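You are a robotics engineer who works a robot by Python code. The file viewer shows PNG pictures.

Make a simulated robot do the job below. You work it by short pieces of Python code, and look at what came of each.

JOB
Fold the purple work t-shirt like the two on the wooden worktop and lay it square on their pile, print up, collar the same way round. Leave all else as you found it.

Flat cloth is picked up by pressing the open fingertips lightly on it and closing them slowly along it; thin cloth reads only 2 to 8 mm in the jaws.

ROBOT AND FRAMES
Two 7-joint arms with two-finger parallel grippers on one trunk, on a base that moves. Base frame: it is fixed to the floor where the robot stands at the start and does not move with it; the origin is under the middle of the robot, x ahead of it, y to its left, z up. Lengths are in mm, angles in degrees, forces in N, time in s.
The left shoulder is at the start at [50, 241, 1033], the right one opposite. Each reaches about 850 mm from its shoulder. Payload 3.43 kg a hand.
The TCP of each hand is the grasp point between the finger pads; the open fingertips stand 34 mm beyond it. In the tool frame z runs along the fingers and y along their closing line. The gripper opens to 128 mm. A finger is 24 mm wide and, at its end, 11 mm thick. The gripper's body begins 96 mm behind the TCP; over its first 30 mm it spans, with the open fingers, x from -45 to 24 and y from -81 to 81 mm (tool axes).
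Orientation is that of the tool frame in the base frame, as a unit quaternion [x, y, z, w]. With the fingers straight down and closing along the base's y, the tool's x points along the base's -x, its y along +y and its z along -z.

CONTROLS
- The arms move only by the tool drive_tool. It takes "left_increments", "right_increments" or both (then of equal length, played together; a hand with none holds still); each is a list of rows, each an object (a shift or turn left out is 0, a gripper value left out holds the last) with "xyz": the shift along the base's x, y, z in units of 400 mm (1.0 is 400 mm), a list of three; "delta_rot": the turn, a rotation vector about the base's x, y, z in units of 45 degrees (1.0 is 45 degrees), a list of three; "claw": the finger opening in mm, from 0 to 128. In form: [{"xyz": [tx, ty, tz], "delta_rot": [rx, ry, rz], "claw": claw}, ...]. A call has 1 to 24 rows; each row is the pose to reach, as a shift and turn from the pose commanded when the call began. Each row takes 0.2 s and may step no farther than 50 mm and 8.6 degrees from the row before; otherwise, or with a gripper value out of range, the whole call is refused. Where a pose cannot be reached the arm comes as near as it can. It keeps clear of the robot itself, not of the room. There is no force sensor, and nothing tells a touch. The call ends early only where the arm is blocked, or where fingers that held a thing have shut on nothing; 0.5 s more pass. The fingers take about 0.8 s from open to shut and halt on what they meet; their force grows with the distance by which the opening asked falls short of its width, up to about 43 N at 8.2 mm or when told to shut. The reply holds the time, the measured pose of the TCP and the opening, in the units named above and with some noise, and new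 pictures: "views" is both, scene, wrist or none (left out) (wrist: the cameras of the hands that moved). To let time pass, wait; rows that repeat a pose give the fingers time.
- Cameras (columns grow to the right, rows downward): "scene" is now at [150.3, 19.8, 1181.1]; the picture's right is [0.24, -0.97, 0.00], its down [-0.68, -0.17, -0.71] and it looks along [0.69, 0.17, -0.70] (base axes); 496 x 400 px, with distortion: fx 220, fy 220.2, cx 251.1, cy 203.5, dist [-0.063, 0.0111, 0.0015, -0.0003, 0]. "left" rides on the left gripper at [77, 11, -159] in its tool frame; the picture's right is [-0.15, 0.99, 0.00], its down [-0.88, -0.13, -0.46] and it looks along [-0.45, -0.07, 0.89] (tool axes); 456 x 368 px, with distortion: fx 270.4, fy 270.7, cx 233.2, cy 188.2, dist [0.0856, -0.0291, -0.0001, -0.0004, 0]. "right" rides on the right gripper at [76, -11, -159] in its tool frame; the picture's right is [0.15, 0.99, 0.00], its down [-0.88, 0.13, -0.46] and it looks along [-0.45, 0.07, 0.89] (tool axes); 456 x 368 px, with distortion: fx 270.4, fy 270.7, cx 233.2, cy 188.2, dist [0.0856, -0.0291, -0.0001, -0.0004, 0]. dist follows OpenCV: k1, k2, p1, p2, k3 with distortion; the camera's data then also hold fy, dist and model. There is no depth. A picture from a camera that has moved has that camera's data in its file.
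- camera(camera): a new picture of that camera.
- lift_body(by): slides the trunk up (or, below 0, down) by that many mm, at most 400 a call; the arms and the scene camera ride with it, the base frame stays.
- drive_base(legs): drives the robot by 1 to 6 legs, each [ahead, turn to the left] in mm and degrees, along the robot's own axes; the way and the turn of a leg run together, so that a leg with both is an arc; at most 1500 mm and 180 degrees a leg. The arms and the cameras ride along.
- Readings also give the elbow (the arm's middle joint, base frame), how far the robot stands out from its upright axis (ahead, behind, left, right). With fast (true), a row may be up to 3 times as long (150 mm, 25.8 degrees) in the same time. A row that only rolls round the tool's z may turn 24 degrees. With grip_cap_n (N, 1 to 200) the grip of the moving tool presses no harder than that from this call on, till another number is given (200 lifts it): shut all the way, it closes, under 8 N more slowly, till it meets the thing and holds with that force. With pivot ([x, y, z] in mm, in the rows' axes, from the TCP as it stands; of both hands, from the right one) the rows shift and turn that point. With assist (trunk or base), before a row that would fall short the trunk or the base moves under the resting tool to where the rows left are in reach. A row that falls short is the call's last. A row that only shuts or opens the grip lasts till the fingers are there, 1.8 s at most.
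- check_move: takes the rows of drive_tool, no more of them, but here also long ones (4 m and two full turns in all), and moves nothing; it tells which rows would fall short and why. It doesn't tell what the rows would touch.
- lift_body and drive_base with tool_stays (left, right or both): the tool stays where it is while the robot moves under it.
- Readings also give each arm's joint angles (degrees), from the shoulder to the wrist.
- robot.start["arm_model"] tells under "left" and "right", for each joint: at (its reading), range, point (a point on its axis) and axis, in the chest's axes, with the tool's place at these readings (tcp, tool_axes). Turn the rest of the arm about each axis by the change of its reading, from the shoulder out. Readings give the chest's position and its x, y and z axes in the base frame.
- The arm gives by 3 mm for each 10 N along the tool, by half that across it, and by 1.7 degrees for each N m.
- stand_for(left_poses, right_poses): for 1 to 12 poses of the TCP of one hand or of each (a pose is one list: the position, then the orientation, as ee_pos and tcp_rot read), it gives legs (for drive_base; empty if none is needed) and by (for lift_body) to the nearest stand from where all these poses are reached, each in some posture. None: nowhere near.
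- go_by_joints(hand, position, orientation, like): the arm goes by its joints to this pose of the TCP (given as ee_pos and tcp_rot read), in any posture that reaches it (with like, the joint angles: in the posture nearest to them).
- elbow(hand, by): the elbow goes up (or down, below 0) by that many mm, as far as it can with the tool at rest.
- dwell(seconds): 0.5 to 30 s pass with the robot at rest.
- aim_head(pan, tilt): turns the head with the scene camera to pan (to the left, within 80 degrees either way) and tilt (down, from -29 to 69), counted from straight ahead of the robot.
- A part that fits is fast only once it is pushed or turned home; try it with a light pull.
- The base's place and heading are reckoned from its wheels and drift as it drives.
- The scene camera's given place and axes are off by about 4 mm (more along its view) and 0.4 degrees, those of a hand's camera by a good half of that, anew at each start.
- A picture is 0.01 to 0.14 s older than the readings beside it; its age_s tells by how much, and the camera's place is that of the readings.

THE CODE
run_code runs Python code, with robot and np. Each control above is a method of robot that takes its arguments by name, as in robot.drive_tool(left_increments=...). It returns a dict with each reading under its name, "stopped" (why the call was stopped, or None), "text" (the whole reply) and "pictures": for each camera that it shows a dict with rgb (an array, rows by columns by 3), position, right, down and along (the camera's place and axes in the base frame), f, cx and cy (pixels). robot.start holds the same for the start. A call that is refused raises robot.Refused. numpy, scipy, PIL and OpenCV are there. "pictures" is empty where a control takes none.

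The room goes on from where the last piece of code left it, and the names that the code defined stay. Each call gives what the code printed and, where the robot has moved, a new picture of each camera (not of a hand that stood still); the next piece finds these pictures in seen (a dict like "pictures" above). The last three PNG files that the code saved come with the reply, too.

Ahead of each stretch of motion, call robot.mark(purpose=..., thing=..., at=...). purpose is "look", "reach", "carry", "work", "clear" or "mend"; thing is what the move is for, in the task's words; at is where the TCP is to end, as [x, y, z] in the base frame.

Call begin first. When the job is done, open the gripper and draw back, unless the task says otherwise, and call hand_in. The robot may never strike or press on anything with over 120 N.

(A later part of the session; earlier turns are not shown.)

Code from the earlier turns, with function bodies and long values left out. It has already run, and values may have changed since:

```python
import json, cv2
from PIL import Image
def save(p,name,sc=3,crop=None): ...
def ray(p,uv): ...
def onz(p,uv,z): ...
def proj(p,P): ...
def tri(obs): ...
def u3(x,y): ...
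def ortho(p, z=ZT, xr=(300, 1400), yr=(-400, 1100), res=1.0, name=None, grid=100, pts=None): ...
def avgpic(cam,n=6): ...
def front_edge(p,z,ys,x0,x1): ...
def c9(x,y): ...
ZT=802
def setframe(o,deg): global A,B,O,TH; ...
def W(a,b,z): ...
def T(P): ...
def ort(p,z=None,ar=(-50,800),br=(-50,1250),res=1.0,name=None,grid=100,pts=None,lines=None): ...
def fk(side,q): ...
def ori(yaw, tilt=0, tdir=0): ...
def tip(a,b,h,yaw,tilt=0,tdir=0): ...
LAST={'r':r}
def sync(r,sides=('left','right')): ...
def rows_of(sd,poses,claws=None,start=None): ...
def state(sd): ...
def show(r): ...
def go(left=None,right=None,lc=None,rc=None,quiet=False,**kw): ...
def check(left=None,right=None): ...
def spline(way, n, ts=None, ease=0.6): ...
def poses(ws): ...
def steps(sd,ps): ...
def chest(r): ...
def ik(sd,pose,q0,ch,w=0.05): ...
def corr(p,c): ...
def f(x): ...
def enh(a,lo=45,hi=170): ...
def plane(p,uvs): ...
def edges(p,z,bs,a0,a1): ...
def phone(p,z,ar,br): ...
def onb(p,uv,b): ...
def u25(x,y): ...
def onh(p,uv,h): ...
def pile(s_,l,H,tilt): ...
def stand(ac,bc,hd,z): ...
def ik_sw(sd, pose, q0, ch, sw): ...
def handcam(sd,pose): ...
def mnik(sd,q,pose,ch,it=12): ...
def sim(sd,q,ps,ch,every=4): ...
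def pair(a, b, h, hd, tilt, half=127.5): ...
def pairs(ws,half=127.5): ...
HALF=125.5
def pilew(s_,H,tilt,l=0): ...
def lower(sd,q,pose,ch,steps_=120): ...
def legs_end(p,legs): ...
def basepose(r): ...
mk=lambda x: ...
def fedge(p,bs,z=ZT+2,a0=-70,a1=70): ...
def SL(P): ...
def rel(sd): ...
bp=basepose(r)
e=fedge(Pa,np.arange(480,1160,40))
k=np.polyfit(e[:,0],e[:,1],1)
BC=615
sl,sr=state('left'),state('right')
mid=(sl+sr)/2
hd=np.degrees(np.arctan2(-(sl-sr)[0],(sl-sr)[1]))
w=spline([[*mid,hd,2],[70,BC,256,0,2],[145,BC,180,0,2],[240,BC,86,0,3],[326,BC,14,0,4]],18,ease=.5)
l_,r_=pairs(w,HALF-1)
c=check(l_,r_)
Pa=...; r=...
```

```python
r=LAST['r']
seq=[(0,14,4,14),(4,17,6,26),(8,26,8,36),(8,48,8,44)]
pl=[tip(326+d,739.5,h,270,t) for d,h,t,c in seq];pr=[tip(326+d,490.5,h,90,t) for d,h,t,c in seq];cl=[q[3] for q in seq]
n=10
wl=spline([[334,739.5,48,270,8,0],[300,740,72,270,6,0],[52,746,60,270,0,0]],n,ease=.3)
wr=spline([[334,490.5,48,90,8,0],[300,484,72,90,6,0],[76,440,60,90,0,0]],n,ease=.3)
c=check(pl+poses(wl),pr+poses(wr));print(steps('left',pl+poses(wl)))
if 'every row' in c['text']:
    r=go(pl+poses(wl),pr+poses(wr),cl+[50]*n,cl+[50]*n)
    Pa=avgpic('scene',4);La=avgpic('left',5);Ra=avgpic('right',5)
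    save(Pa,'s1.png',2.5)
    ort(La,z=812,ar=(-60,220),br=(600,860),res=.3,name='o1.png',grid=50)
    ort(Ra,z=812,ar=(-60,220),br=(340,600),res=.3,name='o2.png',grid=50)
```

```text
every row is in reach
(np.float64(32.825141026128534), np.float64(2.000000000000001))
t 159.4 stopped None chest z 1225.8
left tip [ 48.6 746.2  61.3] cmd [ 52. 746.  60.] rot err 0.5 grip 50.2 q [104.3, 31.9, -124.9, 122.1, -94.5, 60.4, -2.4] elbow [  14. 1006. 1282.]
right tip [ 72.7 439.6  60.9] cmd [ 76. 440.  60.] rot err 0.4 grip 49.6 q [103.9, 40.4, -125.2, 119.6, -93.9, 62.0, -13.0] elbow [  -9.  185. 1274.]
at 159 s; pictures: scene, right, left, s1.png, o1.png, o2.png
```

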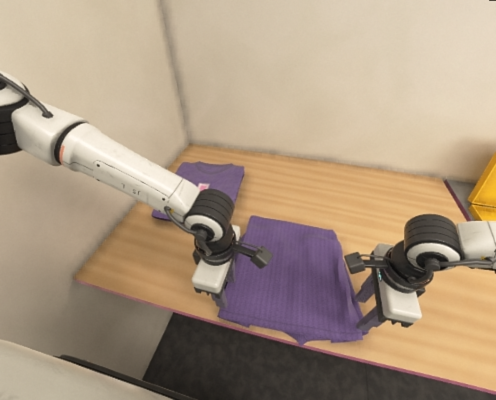

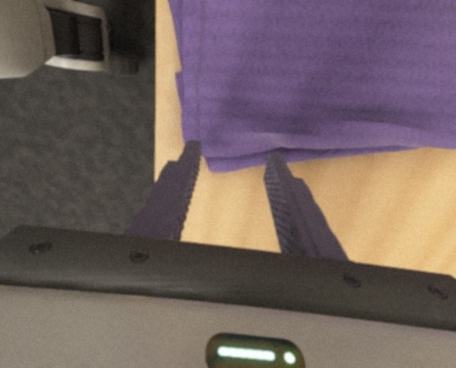

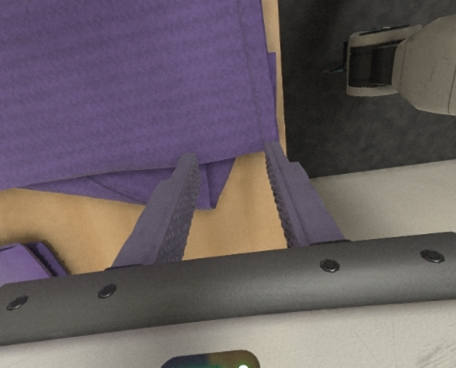

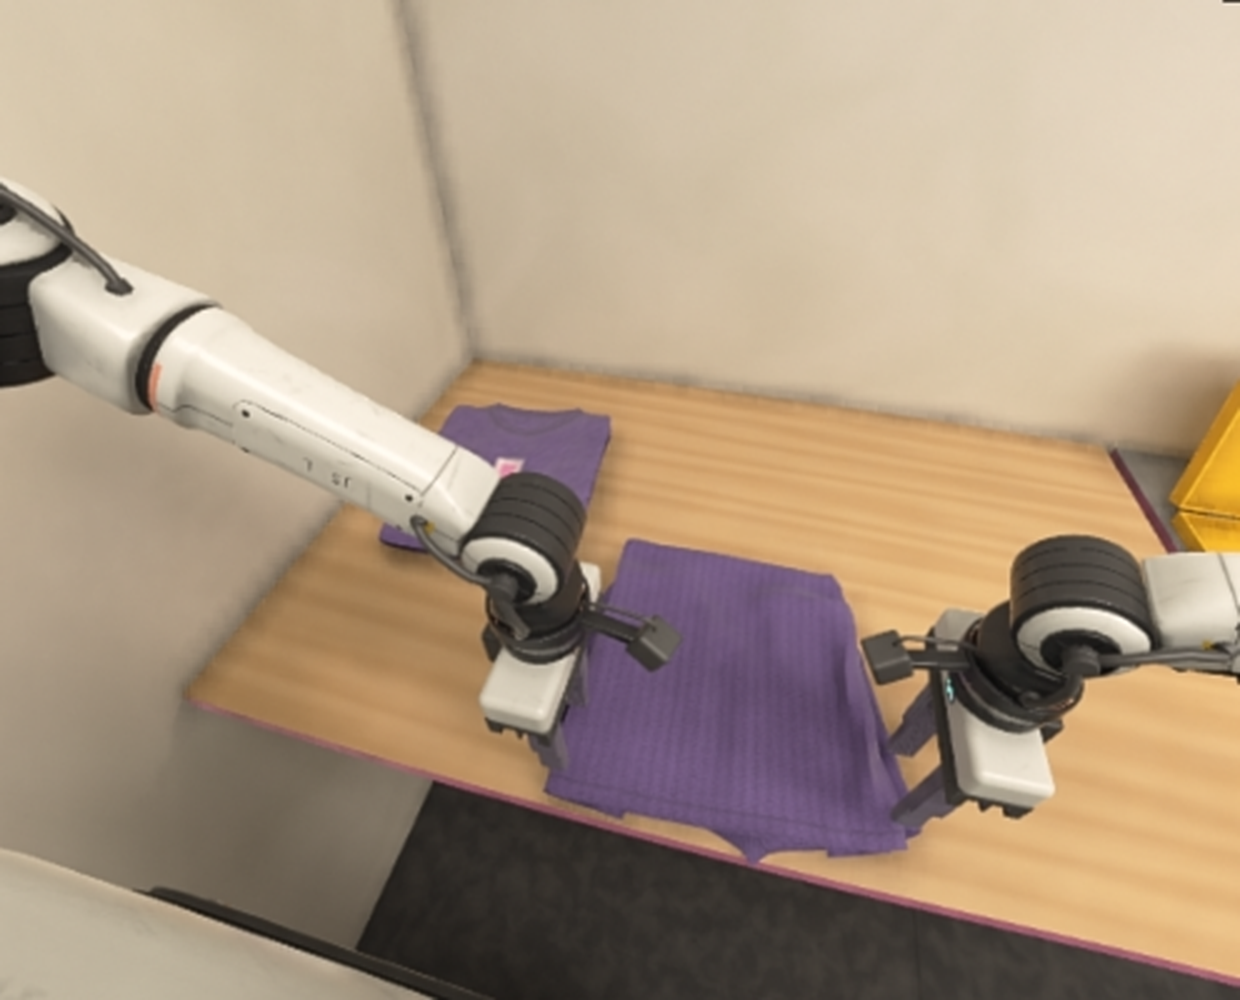

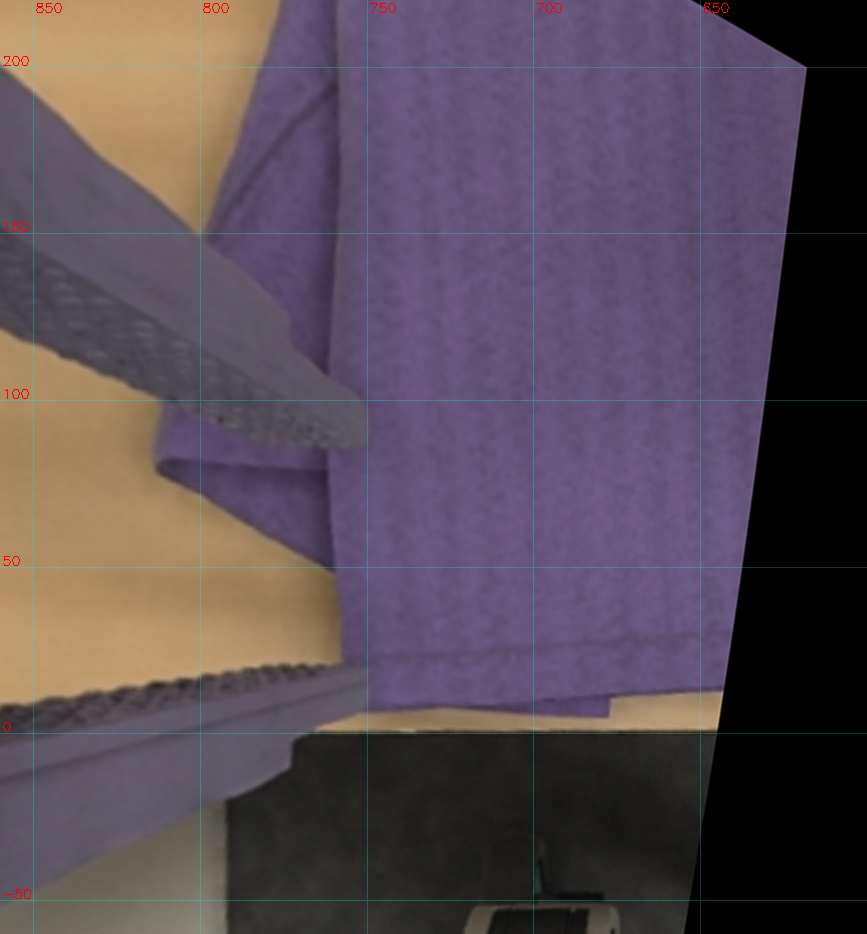

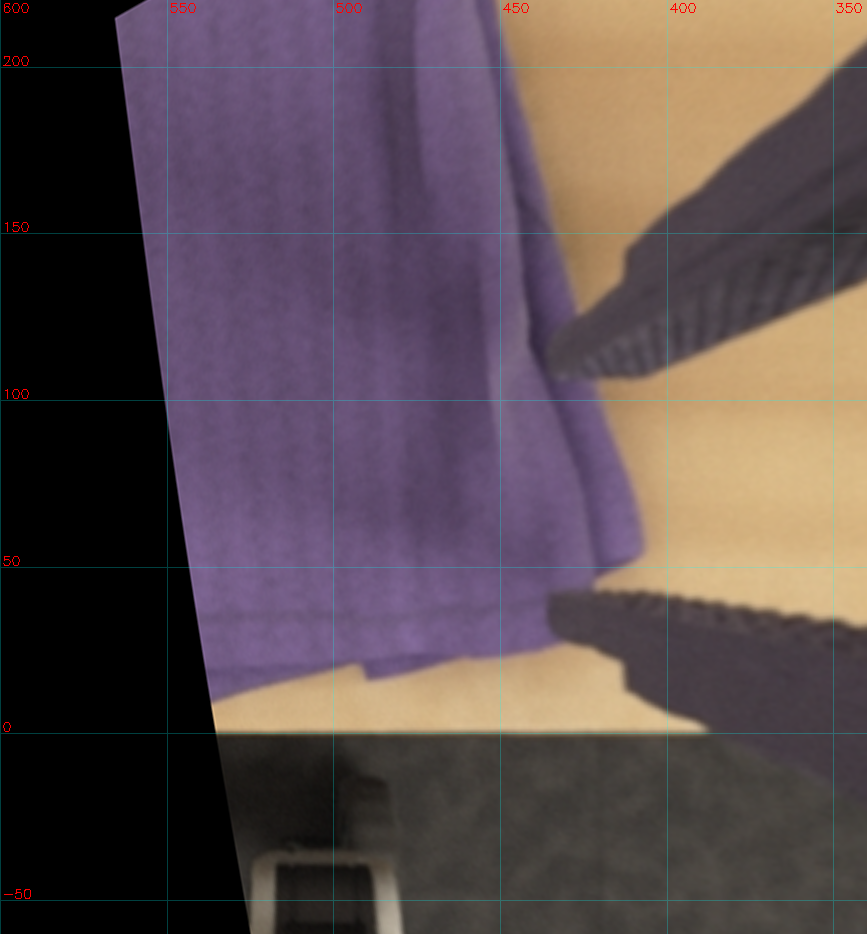

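```python
def resync():
    # re-anchor the commanded poses from the hand cameras' told places (no motion)
    pass
sync(LAST['r'])
robot.mark(purpose="mend",thing="purple work t-shirt, pinch the hem to turn the lower half back",at=tip(62,746,0,270)[0].round().tolist())
hs=[48,33,20,11,5,1,0]
pl=[tip(a,746,h-.5,270,t) for a,h,t in zip([47,45,44,44,44,44,44],hs,[.5,1,1.5,2,2,2,2])]
pr=[tip(a,441,h+.3,90,t) for a,h,t in zip([69,65,63,62,62,62,62],hs,[.7,1.5,2.3,3,3,3,3])]
r=go(pl,pr,[44]*7,[44]*7)
cl=[40,36,32,28,24,20,16,12,8,0,0,0,0];ds=[0.3,2,4,6,8,10,12,14,16,17.5,18.5,18.7,18.8]
r=go([tip(44+d,746,-.5,270,2) for d in ds],[tip(62+d,441,.3,90,3) for d in ds],cl,cl)
Pa=avgpic('scene',3);La=avgpic('left',5);Ra=avgpic('right',5)
save(enh(La['rgb'],20,190),'l1.png',4,(60,40,360,260));save(enh(Ra['rgb'],20,190),'r1.png',4,(100,40,400,260))
```

```text
t 161.0 stopped None chest z 1220.4
left tip [ 44.6 745.5   3.1] cmd [ 44.  746.   -0.5] rot err 0.2 grip 44.2 q [95.7, 30.1, -126.7, 119.6, -105.7, 58.7, 2.8] elbow [  25.  998. 1236.]
right tip [ 62.4 441.7   4.7] cmd [ 62.  441.    0.3] rot err 0.2 grip 43.6 q [94.3, 40.2, -125.1, 119.9, -107.7, 60.0, -5.9] elbow [  -4.  187. 1228.]
t 164.2 stopped None chest z 1220.1
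left tip [ 61.2 744.8   3.8] cmd [ 62.8 746.   -0.5] rot err 0.3 grip 6.8 q [95.7, 29.9, -125.9, 116.4, -103.3, 58.4, -1.1] elbow [  25.  997. 1236.]
right tip [ 79.  442.3   5.2] cmd [ 80.8 441.    0.3] rot err 0.4 grip 8.8 q [94.2, 39.4, -124.0, 116.2, -104.7, 59.8, -9.6] elbow [  -1.  190. 1227.]
at 164 s; pictures: scene, right, left, l1.png, r1.png
```

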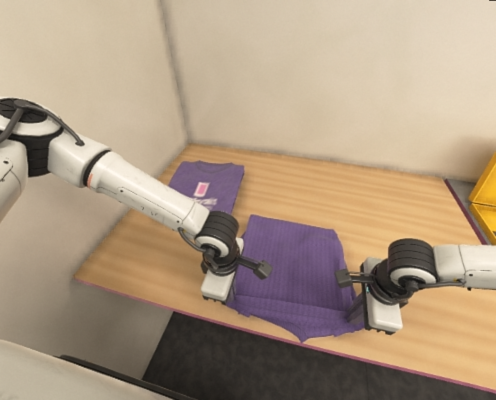

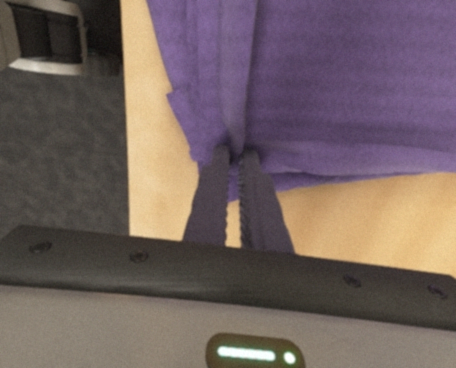

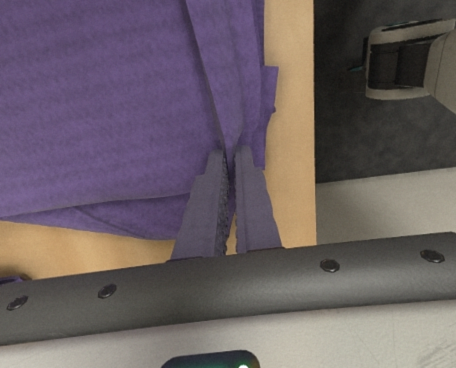

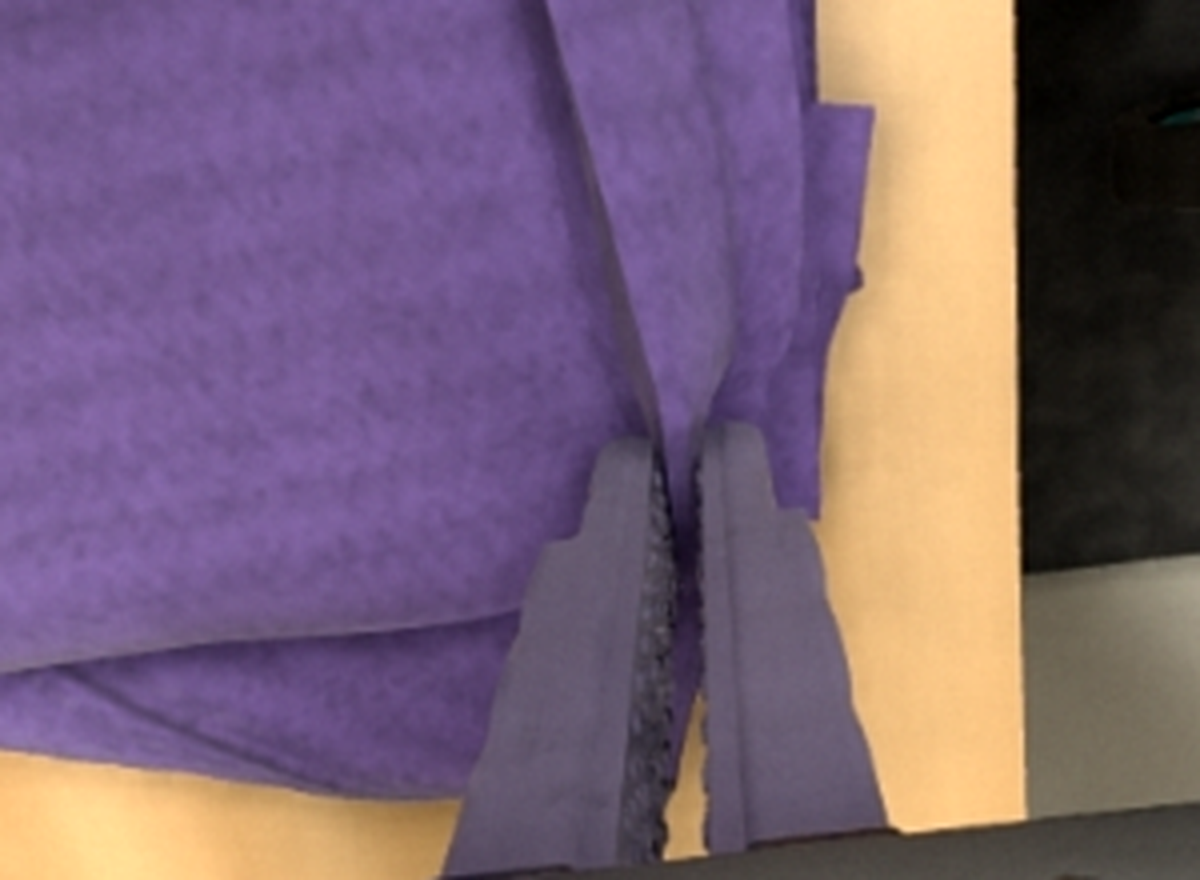

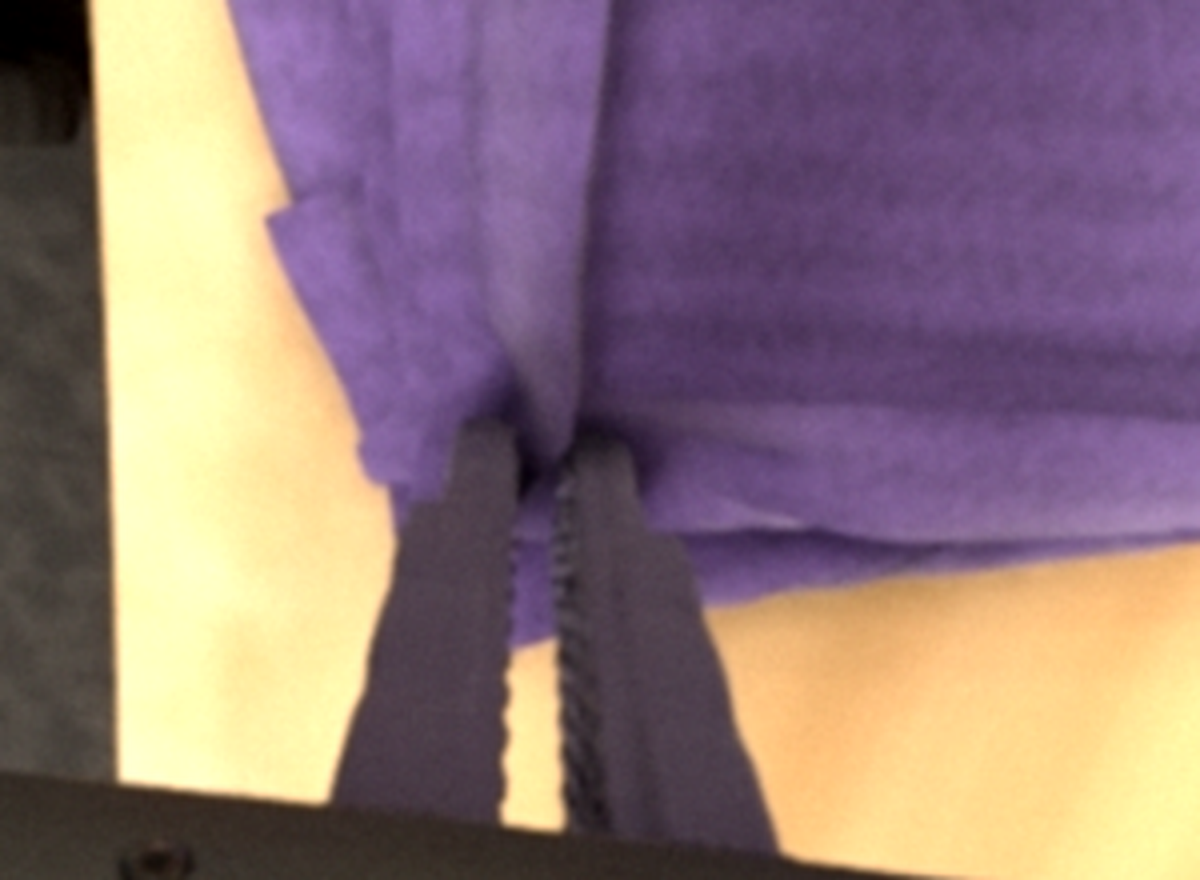

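```python
n=8
wl=spline([[62.8,746,-.5,270,2,0],[68,746,40,270,2,0],[130,746,115,270,4,0]],n)
wr=spline([[80.8,441,.3,90,3,0],[86,442,40,90,3,0],[140,444,108,90,4,0]],n)
r=go(poses(wl),poses(wr))
Pa=avgpic('scene',4);La=avgpic('left',3);Ra=avgpic('right',3)
save(Pa,'s1.png',5,(170,200,420,370))
```

```text
t 166.4 stopped None chest z 1219.0
left tip [130.3 745.5 115.3] cmd [130. 746. 115.] rot err 0.5 grip 6.8 q [107.8, 32.1, -117.3, 110.1, -85.3, 67.9, -15.9] elbow [  10. 1006. 1293.]
right tip [140.4 444.4 108.9] cmd [140. 444. 108.] rot err 0.4 grip 3.4 q [105.6, 39.3, -116.5, 110.0, -87.5, 69.3, -21.9] elbow [  -7.  191. 1278.]
at 167 s; pictures: scene, right, left, s1.png
```

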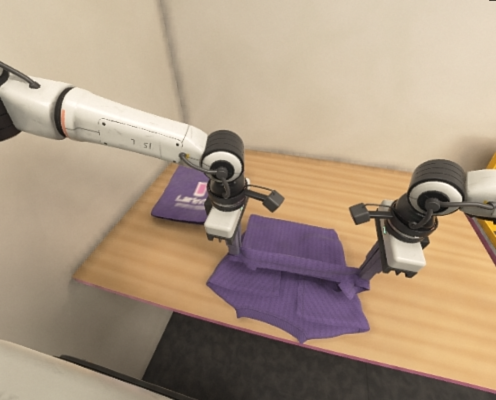

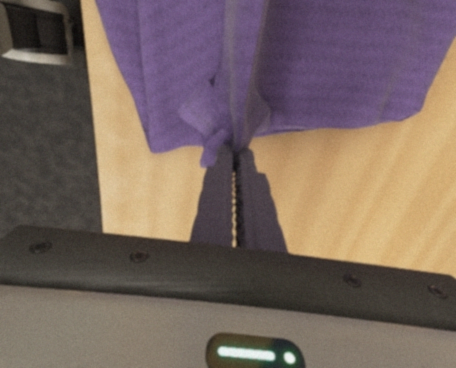

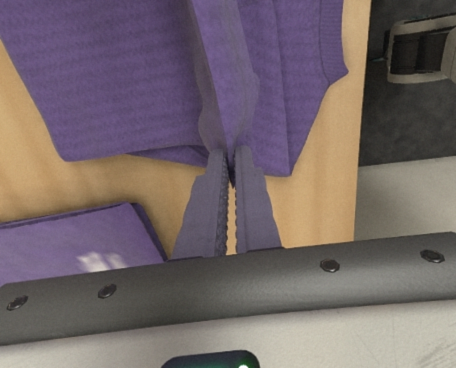

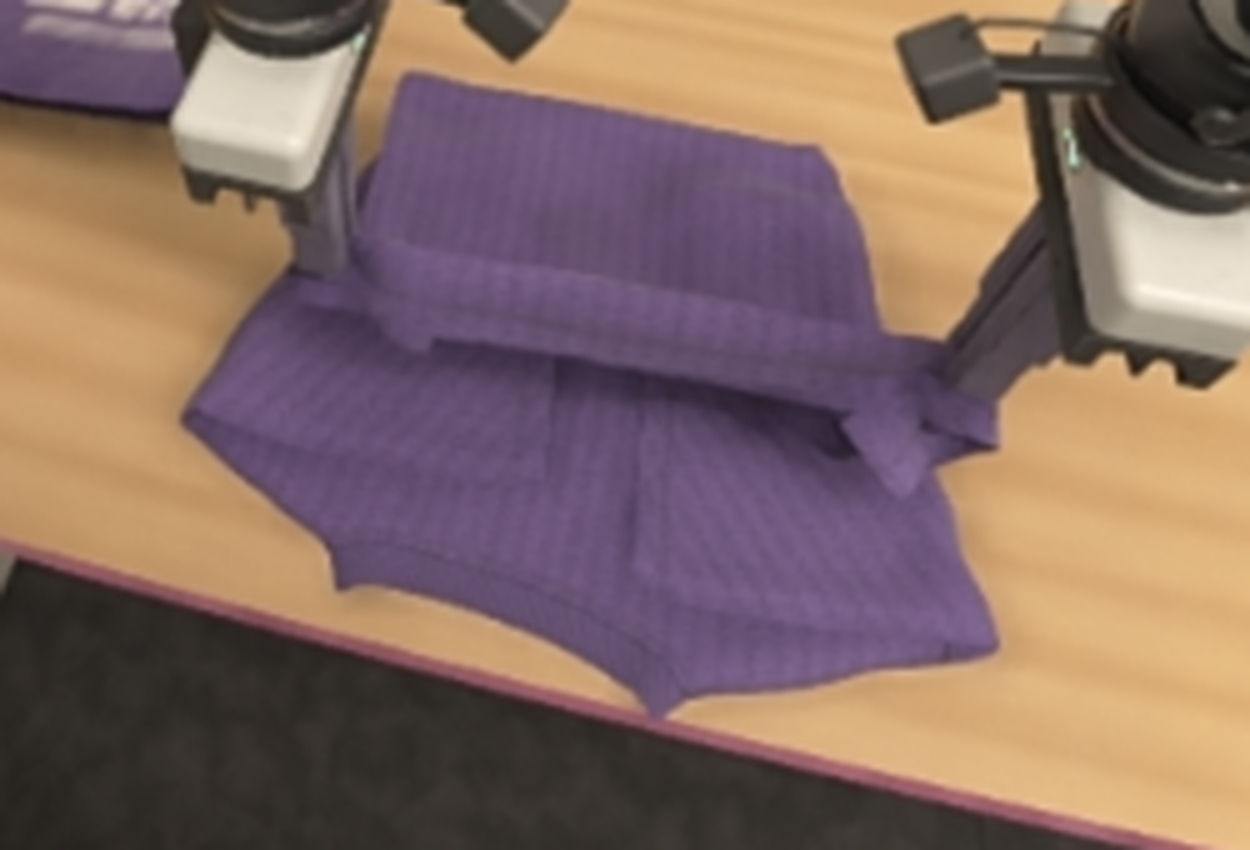

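```python
robot.mark(purpose="mend",thing="purple work t-shirt, turn the lower half back",at=tip(605,746,14,270,35)[0].round().tolist())
r=robot.drive_base(legs=[[145,0]]);LAST['r']=r
r=robot.dwell(seconds=0.5);LAST['r']=r;sync(r);show(r);print(basepose(r))
sl,sr=state('left'),state('right')
n=16
wl=spline([[*sl,270,4,0],[400,746,135,270,15,0],[530,746,85,270,28,0],[612,746,16,270,36,0]],n)
wr=spline([[*sr,90,4,0],[395,447,128,90,15,0],[515,450,80,90,28,0],[590,452,16,90,36,0]],n)
c=check(poses(wl),poses(wr));print(steps('left',poses(wl)))
if 'every row' in c['text']:
    r=go(poses(wl),poses(wr))
    Pa=avgpic('scene',4);La=avgpic('left',3);Ra=avgpic('right',3)
    save(Pa,'s1.png',3)
    ort(Pa,z=808,ar=(-20,720),br=(300,930),res=.6,name='o1.png',grid=50)
```

```text
t 169.4 stopped None chest z 1219.0
left tip [275.1 746.1 115.3] cmd [275.1 746.1 115.3] rot err 0.0 grip 6.8 q [107.8, 32.1, -117.4, 110.2, -85.3, 67.9, -15.9] elbow [ 155. 1006. 1293.]
right tip [285.  444.8 108.6] cmd [285.  444.8 108.6] rot err 0.0 grip 3.4 q [105.5, 39.4, -116.5, 110.0, -87.6, 69.2, -21.8] elbow [ 138.  191. 1278.]
[-156.52255398  615.31333229    0.03351895]
every row is in reach
(np.float64(31.221186660466326), np.float64(3.0102537548949346))
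t 173.2 stopped None chest z 1218.9
left tip [611.2 746.2  16.3] cmd [612. 746.  16.] rot err 0.2 grip 6.4 q [78.3, 3.2, -114.7, 30.8, -99.9, 37.0, -46.5] elbow [ 196.  856. 1148.]
right tip [590.3 452.1  18. ] cmd [590. 452.  16.] rot err 0.4 grip 3.4 q [81.5, 13.9, -115.7, 48.6, -110.3, 37.1, -34.4] elbow [ 195.  318. 1165.]
at 174 s; pictures: scene, right, left, s1.png, o1.png
```

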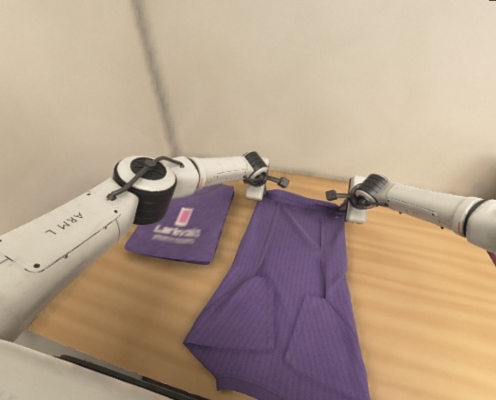

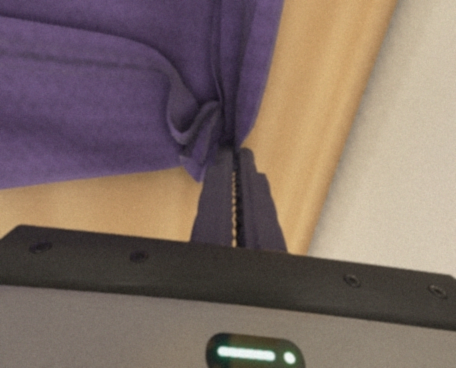

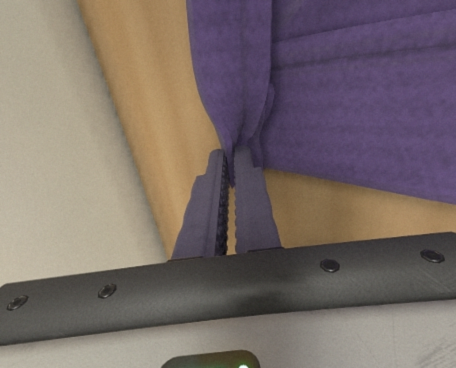

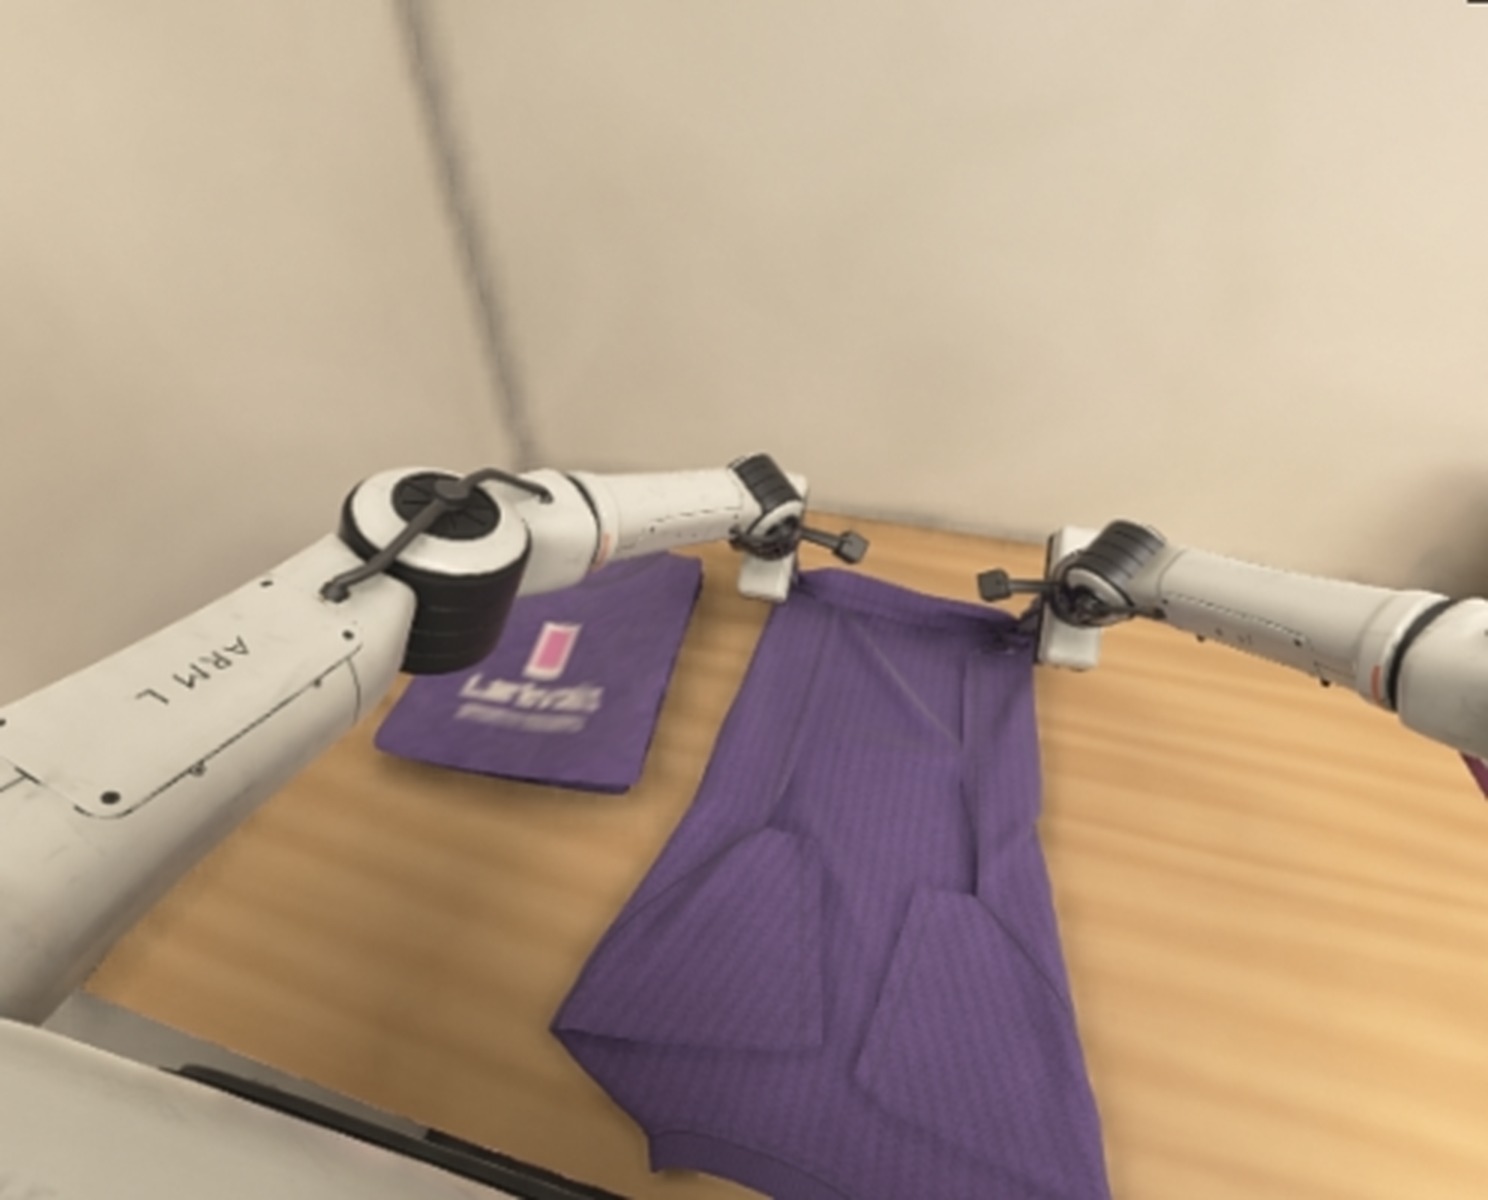

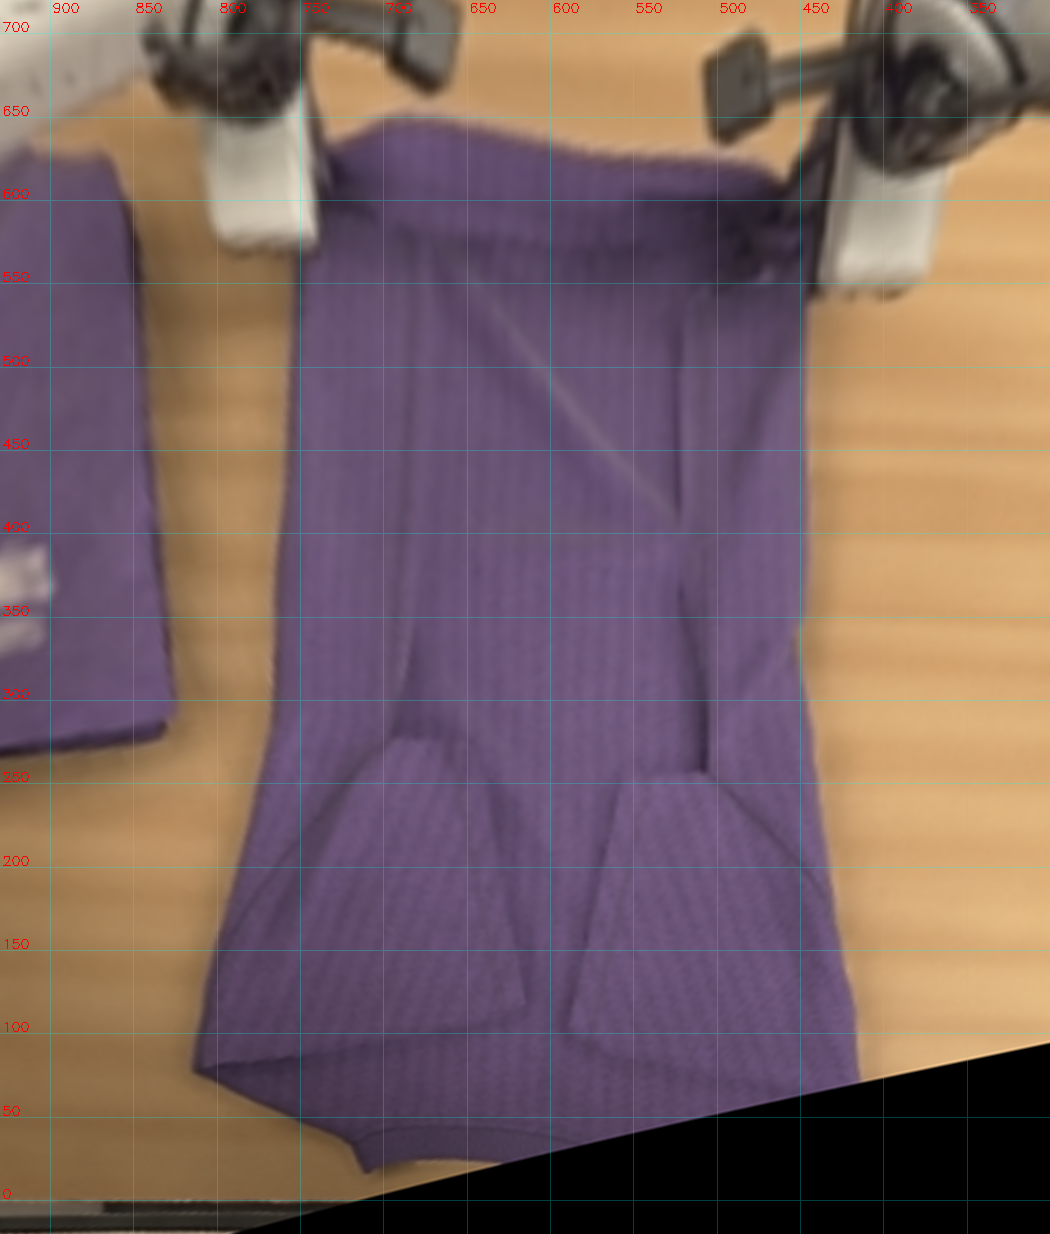

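```python
S=avgpic('scene',6);Lp=avgpic('left',4);Rp=avgpic('right',4)
show(LAST['r'])
save(S,'s.png',2.5)
ort(S,ar=(-80,780),br=(300,1200),res=0.8,name='o.png',grid=50)
Image.fromarray(np.hstack([cv2.resize(Lp['rgb'],None,fx=2,fy=2,interpolation=cv2.INTER_CUBIC),cv2.resize(Rp['rgb'],None,fx=2,fy=2,interpolation=cv2.INTER_CUBIC)])).save('h.png')
```

```text
t 173.2 stopped None chest z 1218.9
left tip [611.2 746.2  16.3] cmd [612. 746.  16.] rot err 0.2 grip 6.4 q [78.3, 3.2, -114.7, 30.8, -99.9, 37.0, -46.5] elbow [ 196.  856. 1148.]
right tip [590.3 452.1  18. ] cmd [590. 452.  16.] rot err 0.4 grip 3.4 q [81.5, 13.9, -115.7, 48.6, -110.3, 37.1, -34.4] elbow [ 195.  318. 1165.]
at 174 s; pictures: s.png, o.png, h.png
```

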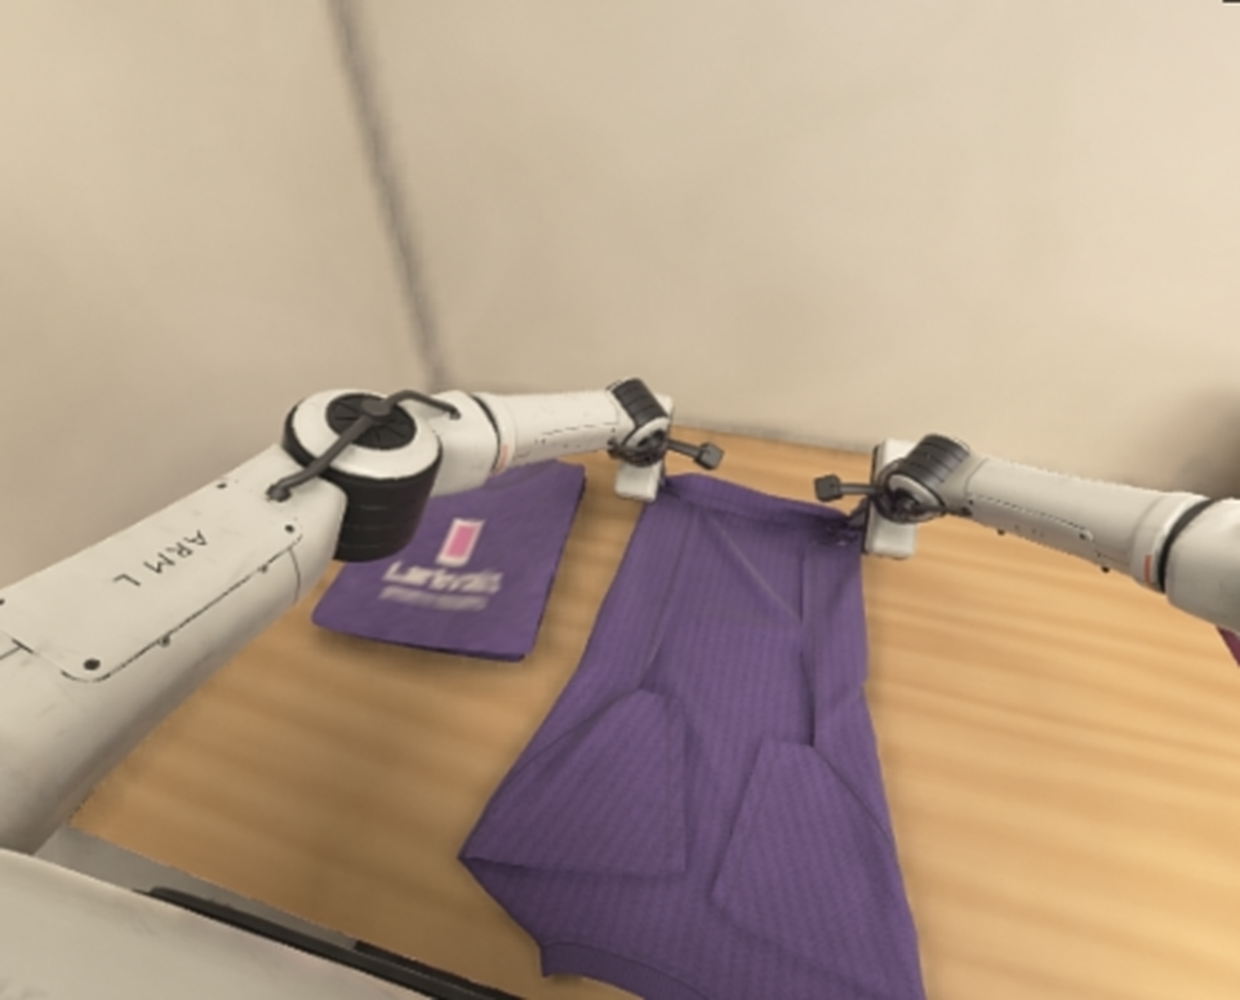

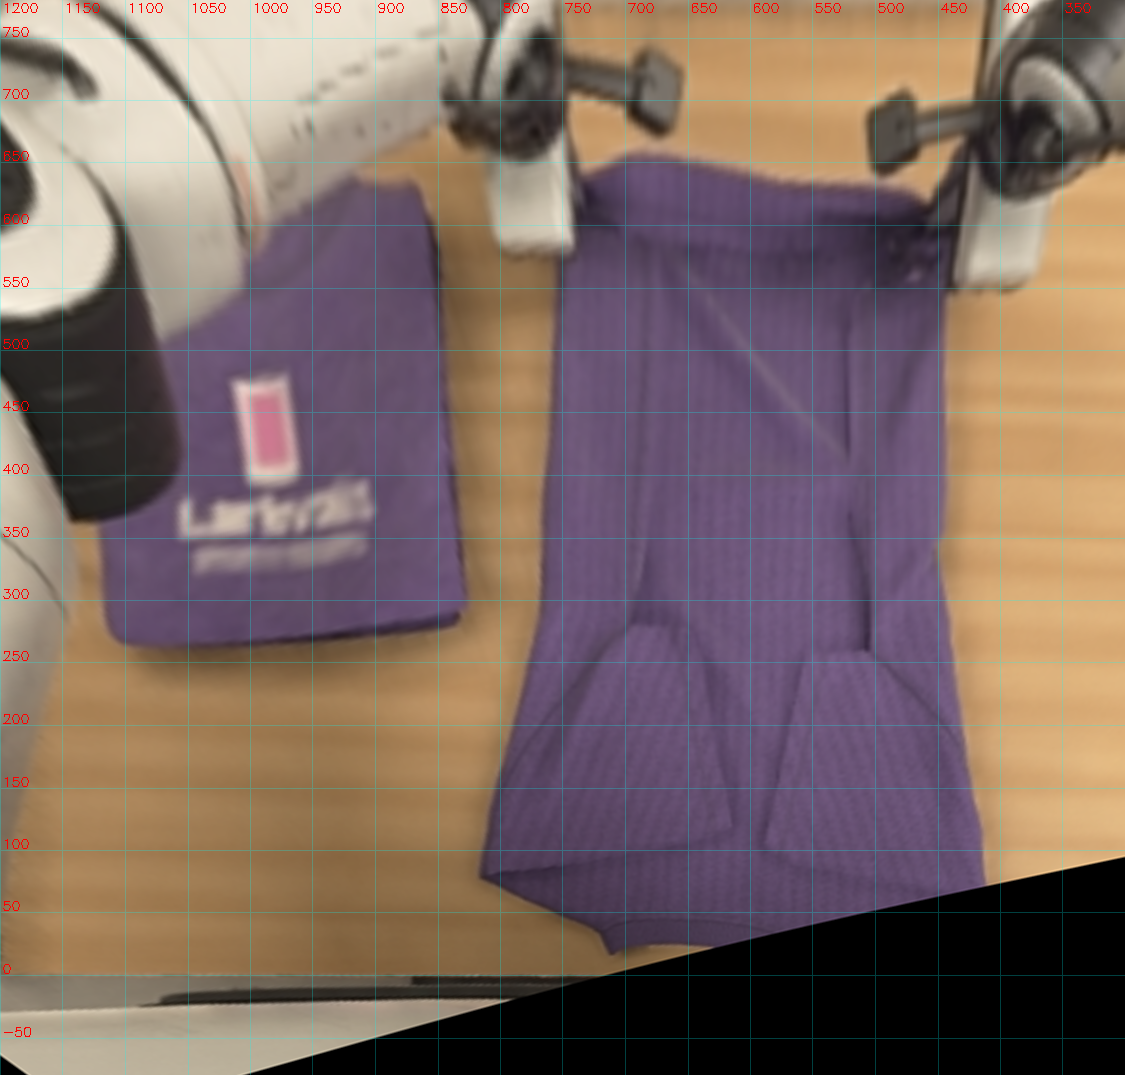

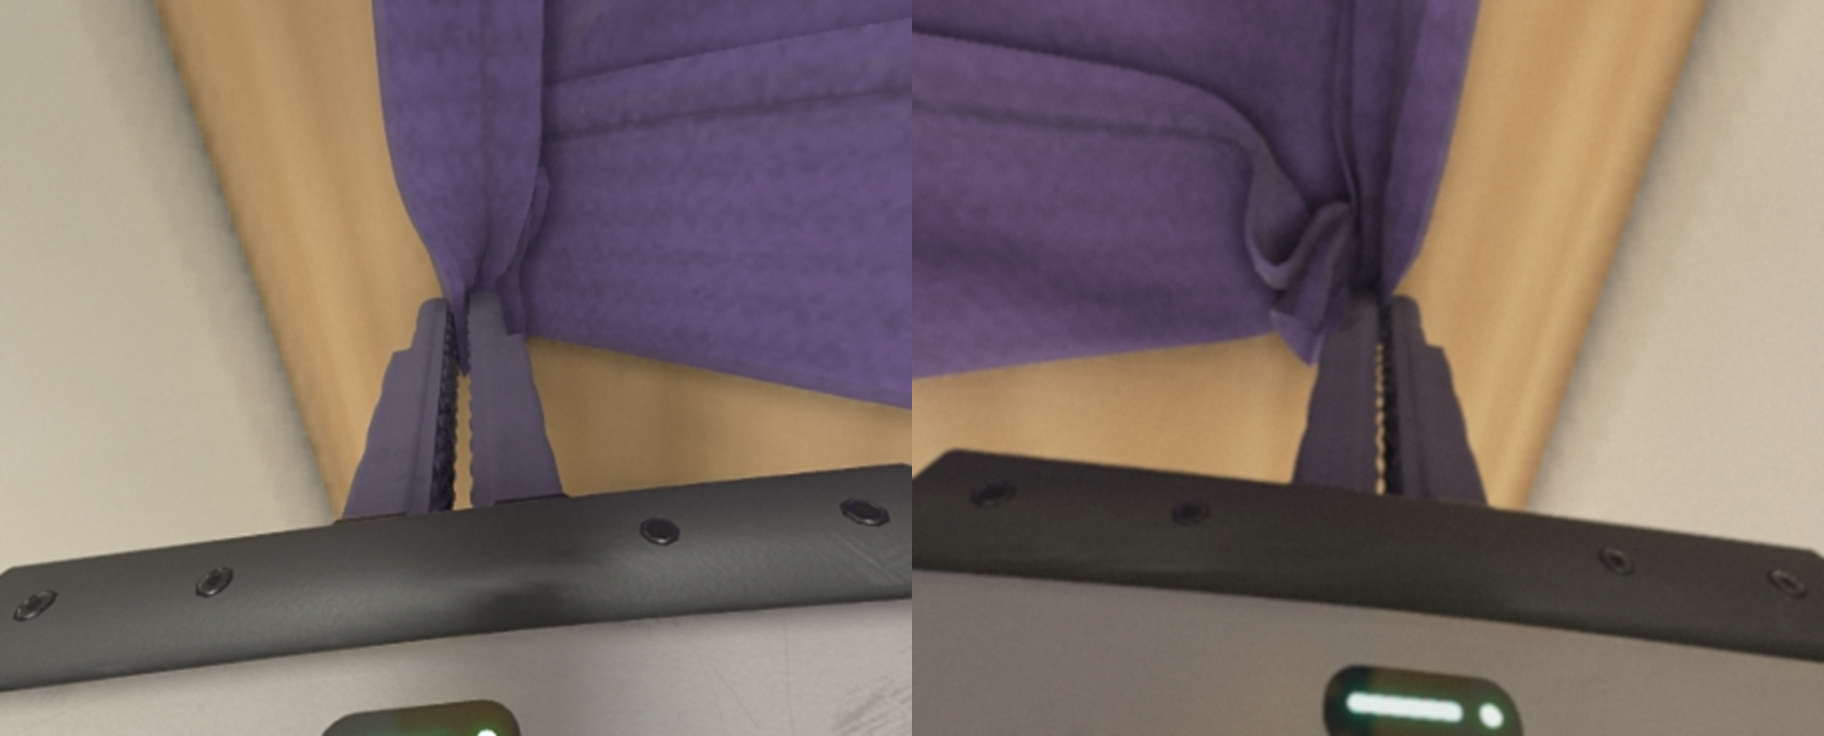

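```python
g=dict(globals())
print([k for k,v in g.items() if isinstance(v,dict) and 'rgb' in v])
print([k for k,v in g.items() if isinstance(v,dict) and 'pictures' in v])
a1=ort(Lp,z=ZT+4,ar=(380,720),br=(400,820),res=0.5,name='a1.png',grid=50)
a2=ort(Rp,z=ZT+4,ar=(380,720),br=(400,820),res=0.5,name='a2.png',grid=50)
Image.fromarray(np.hstack([np.array(Image.open('a1.png')),np.array(Image.open('a2.png'))])).save('h.png')
p0=robot.start['pictures']['scene']
save(p0,'s0.png',2.5)
Image.fromarray(enh(np.array(Image.fromarray(S['rgb'][170:400,170:400]).resize((1150,1150),Image.LANCZOS)),40,150)).save('z.png')
import os
for f in ['a1.png','a2.png']: os.remove(f)
```

```text
['P1', 'L1', 'R1', 'L2', 'R2', 'P2', 'L3', 'R3', 'Pb', 'P3', 'cR', 'cL', 'c_', 'P4', 'R4', 'L4', 'P5', 'R5', 'L5', 'P6', 'P7', 'P8', 'P9', 'Pa', 'La', 'Ra', 'S', 'Lp', 'Rp']
['s', 'c', 'r', 'rr']
at 174 s; pictures: h.png, s0.png, z.png
```

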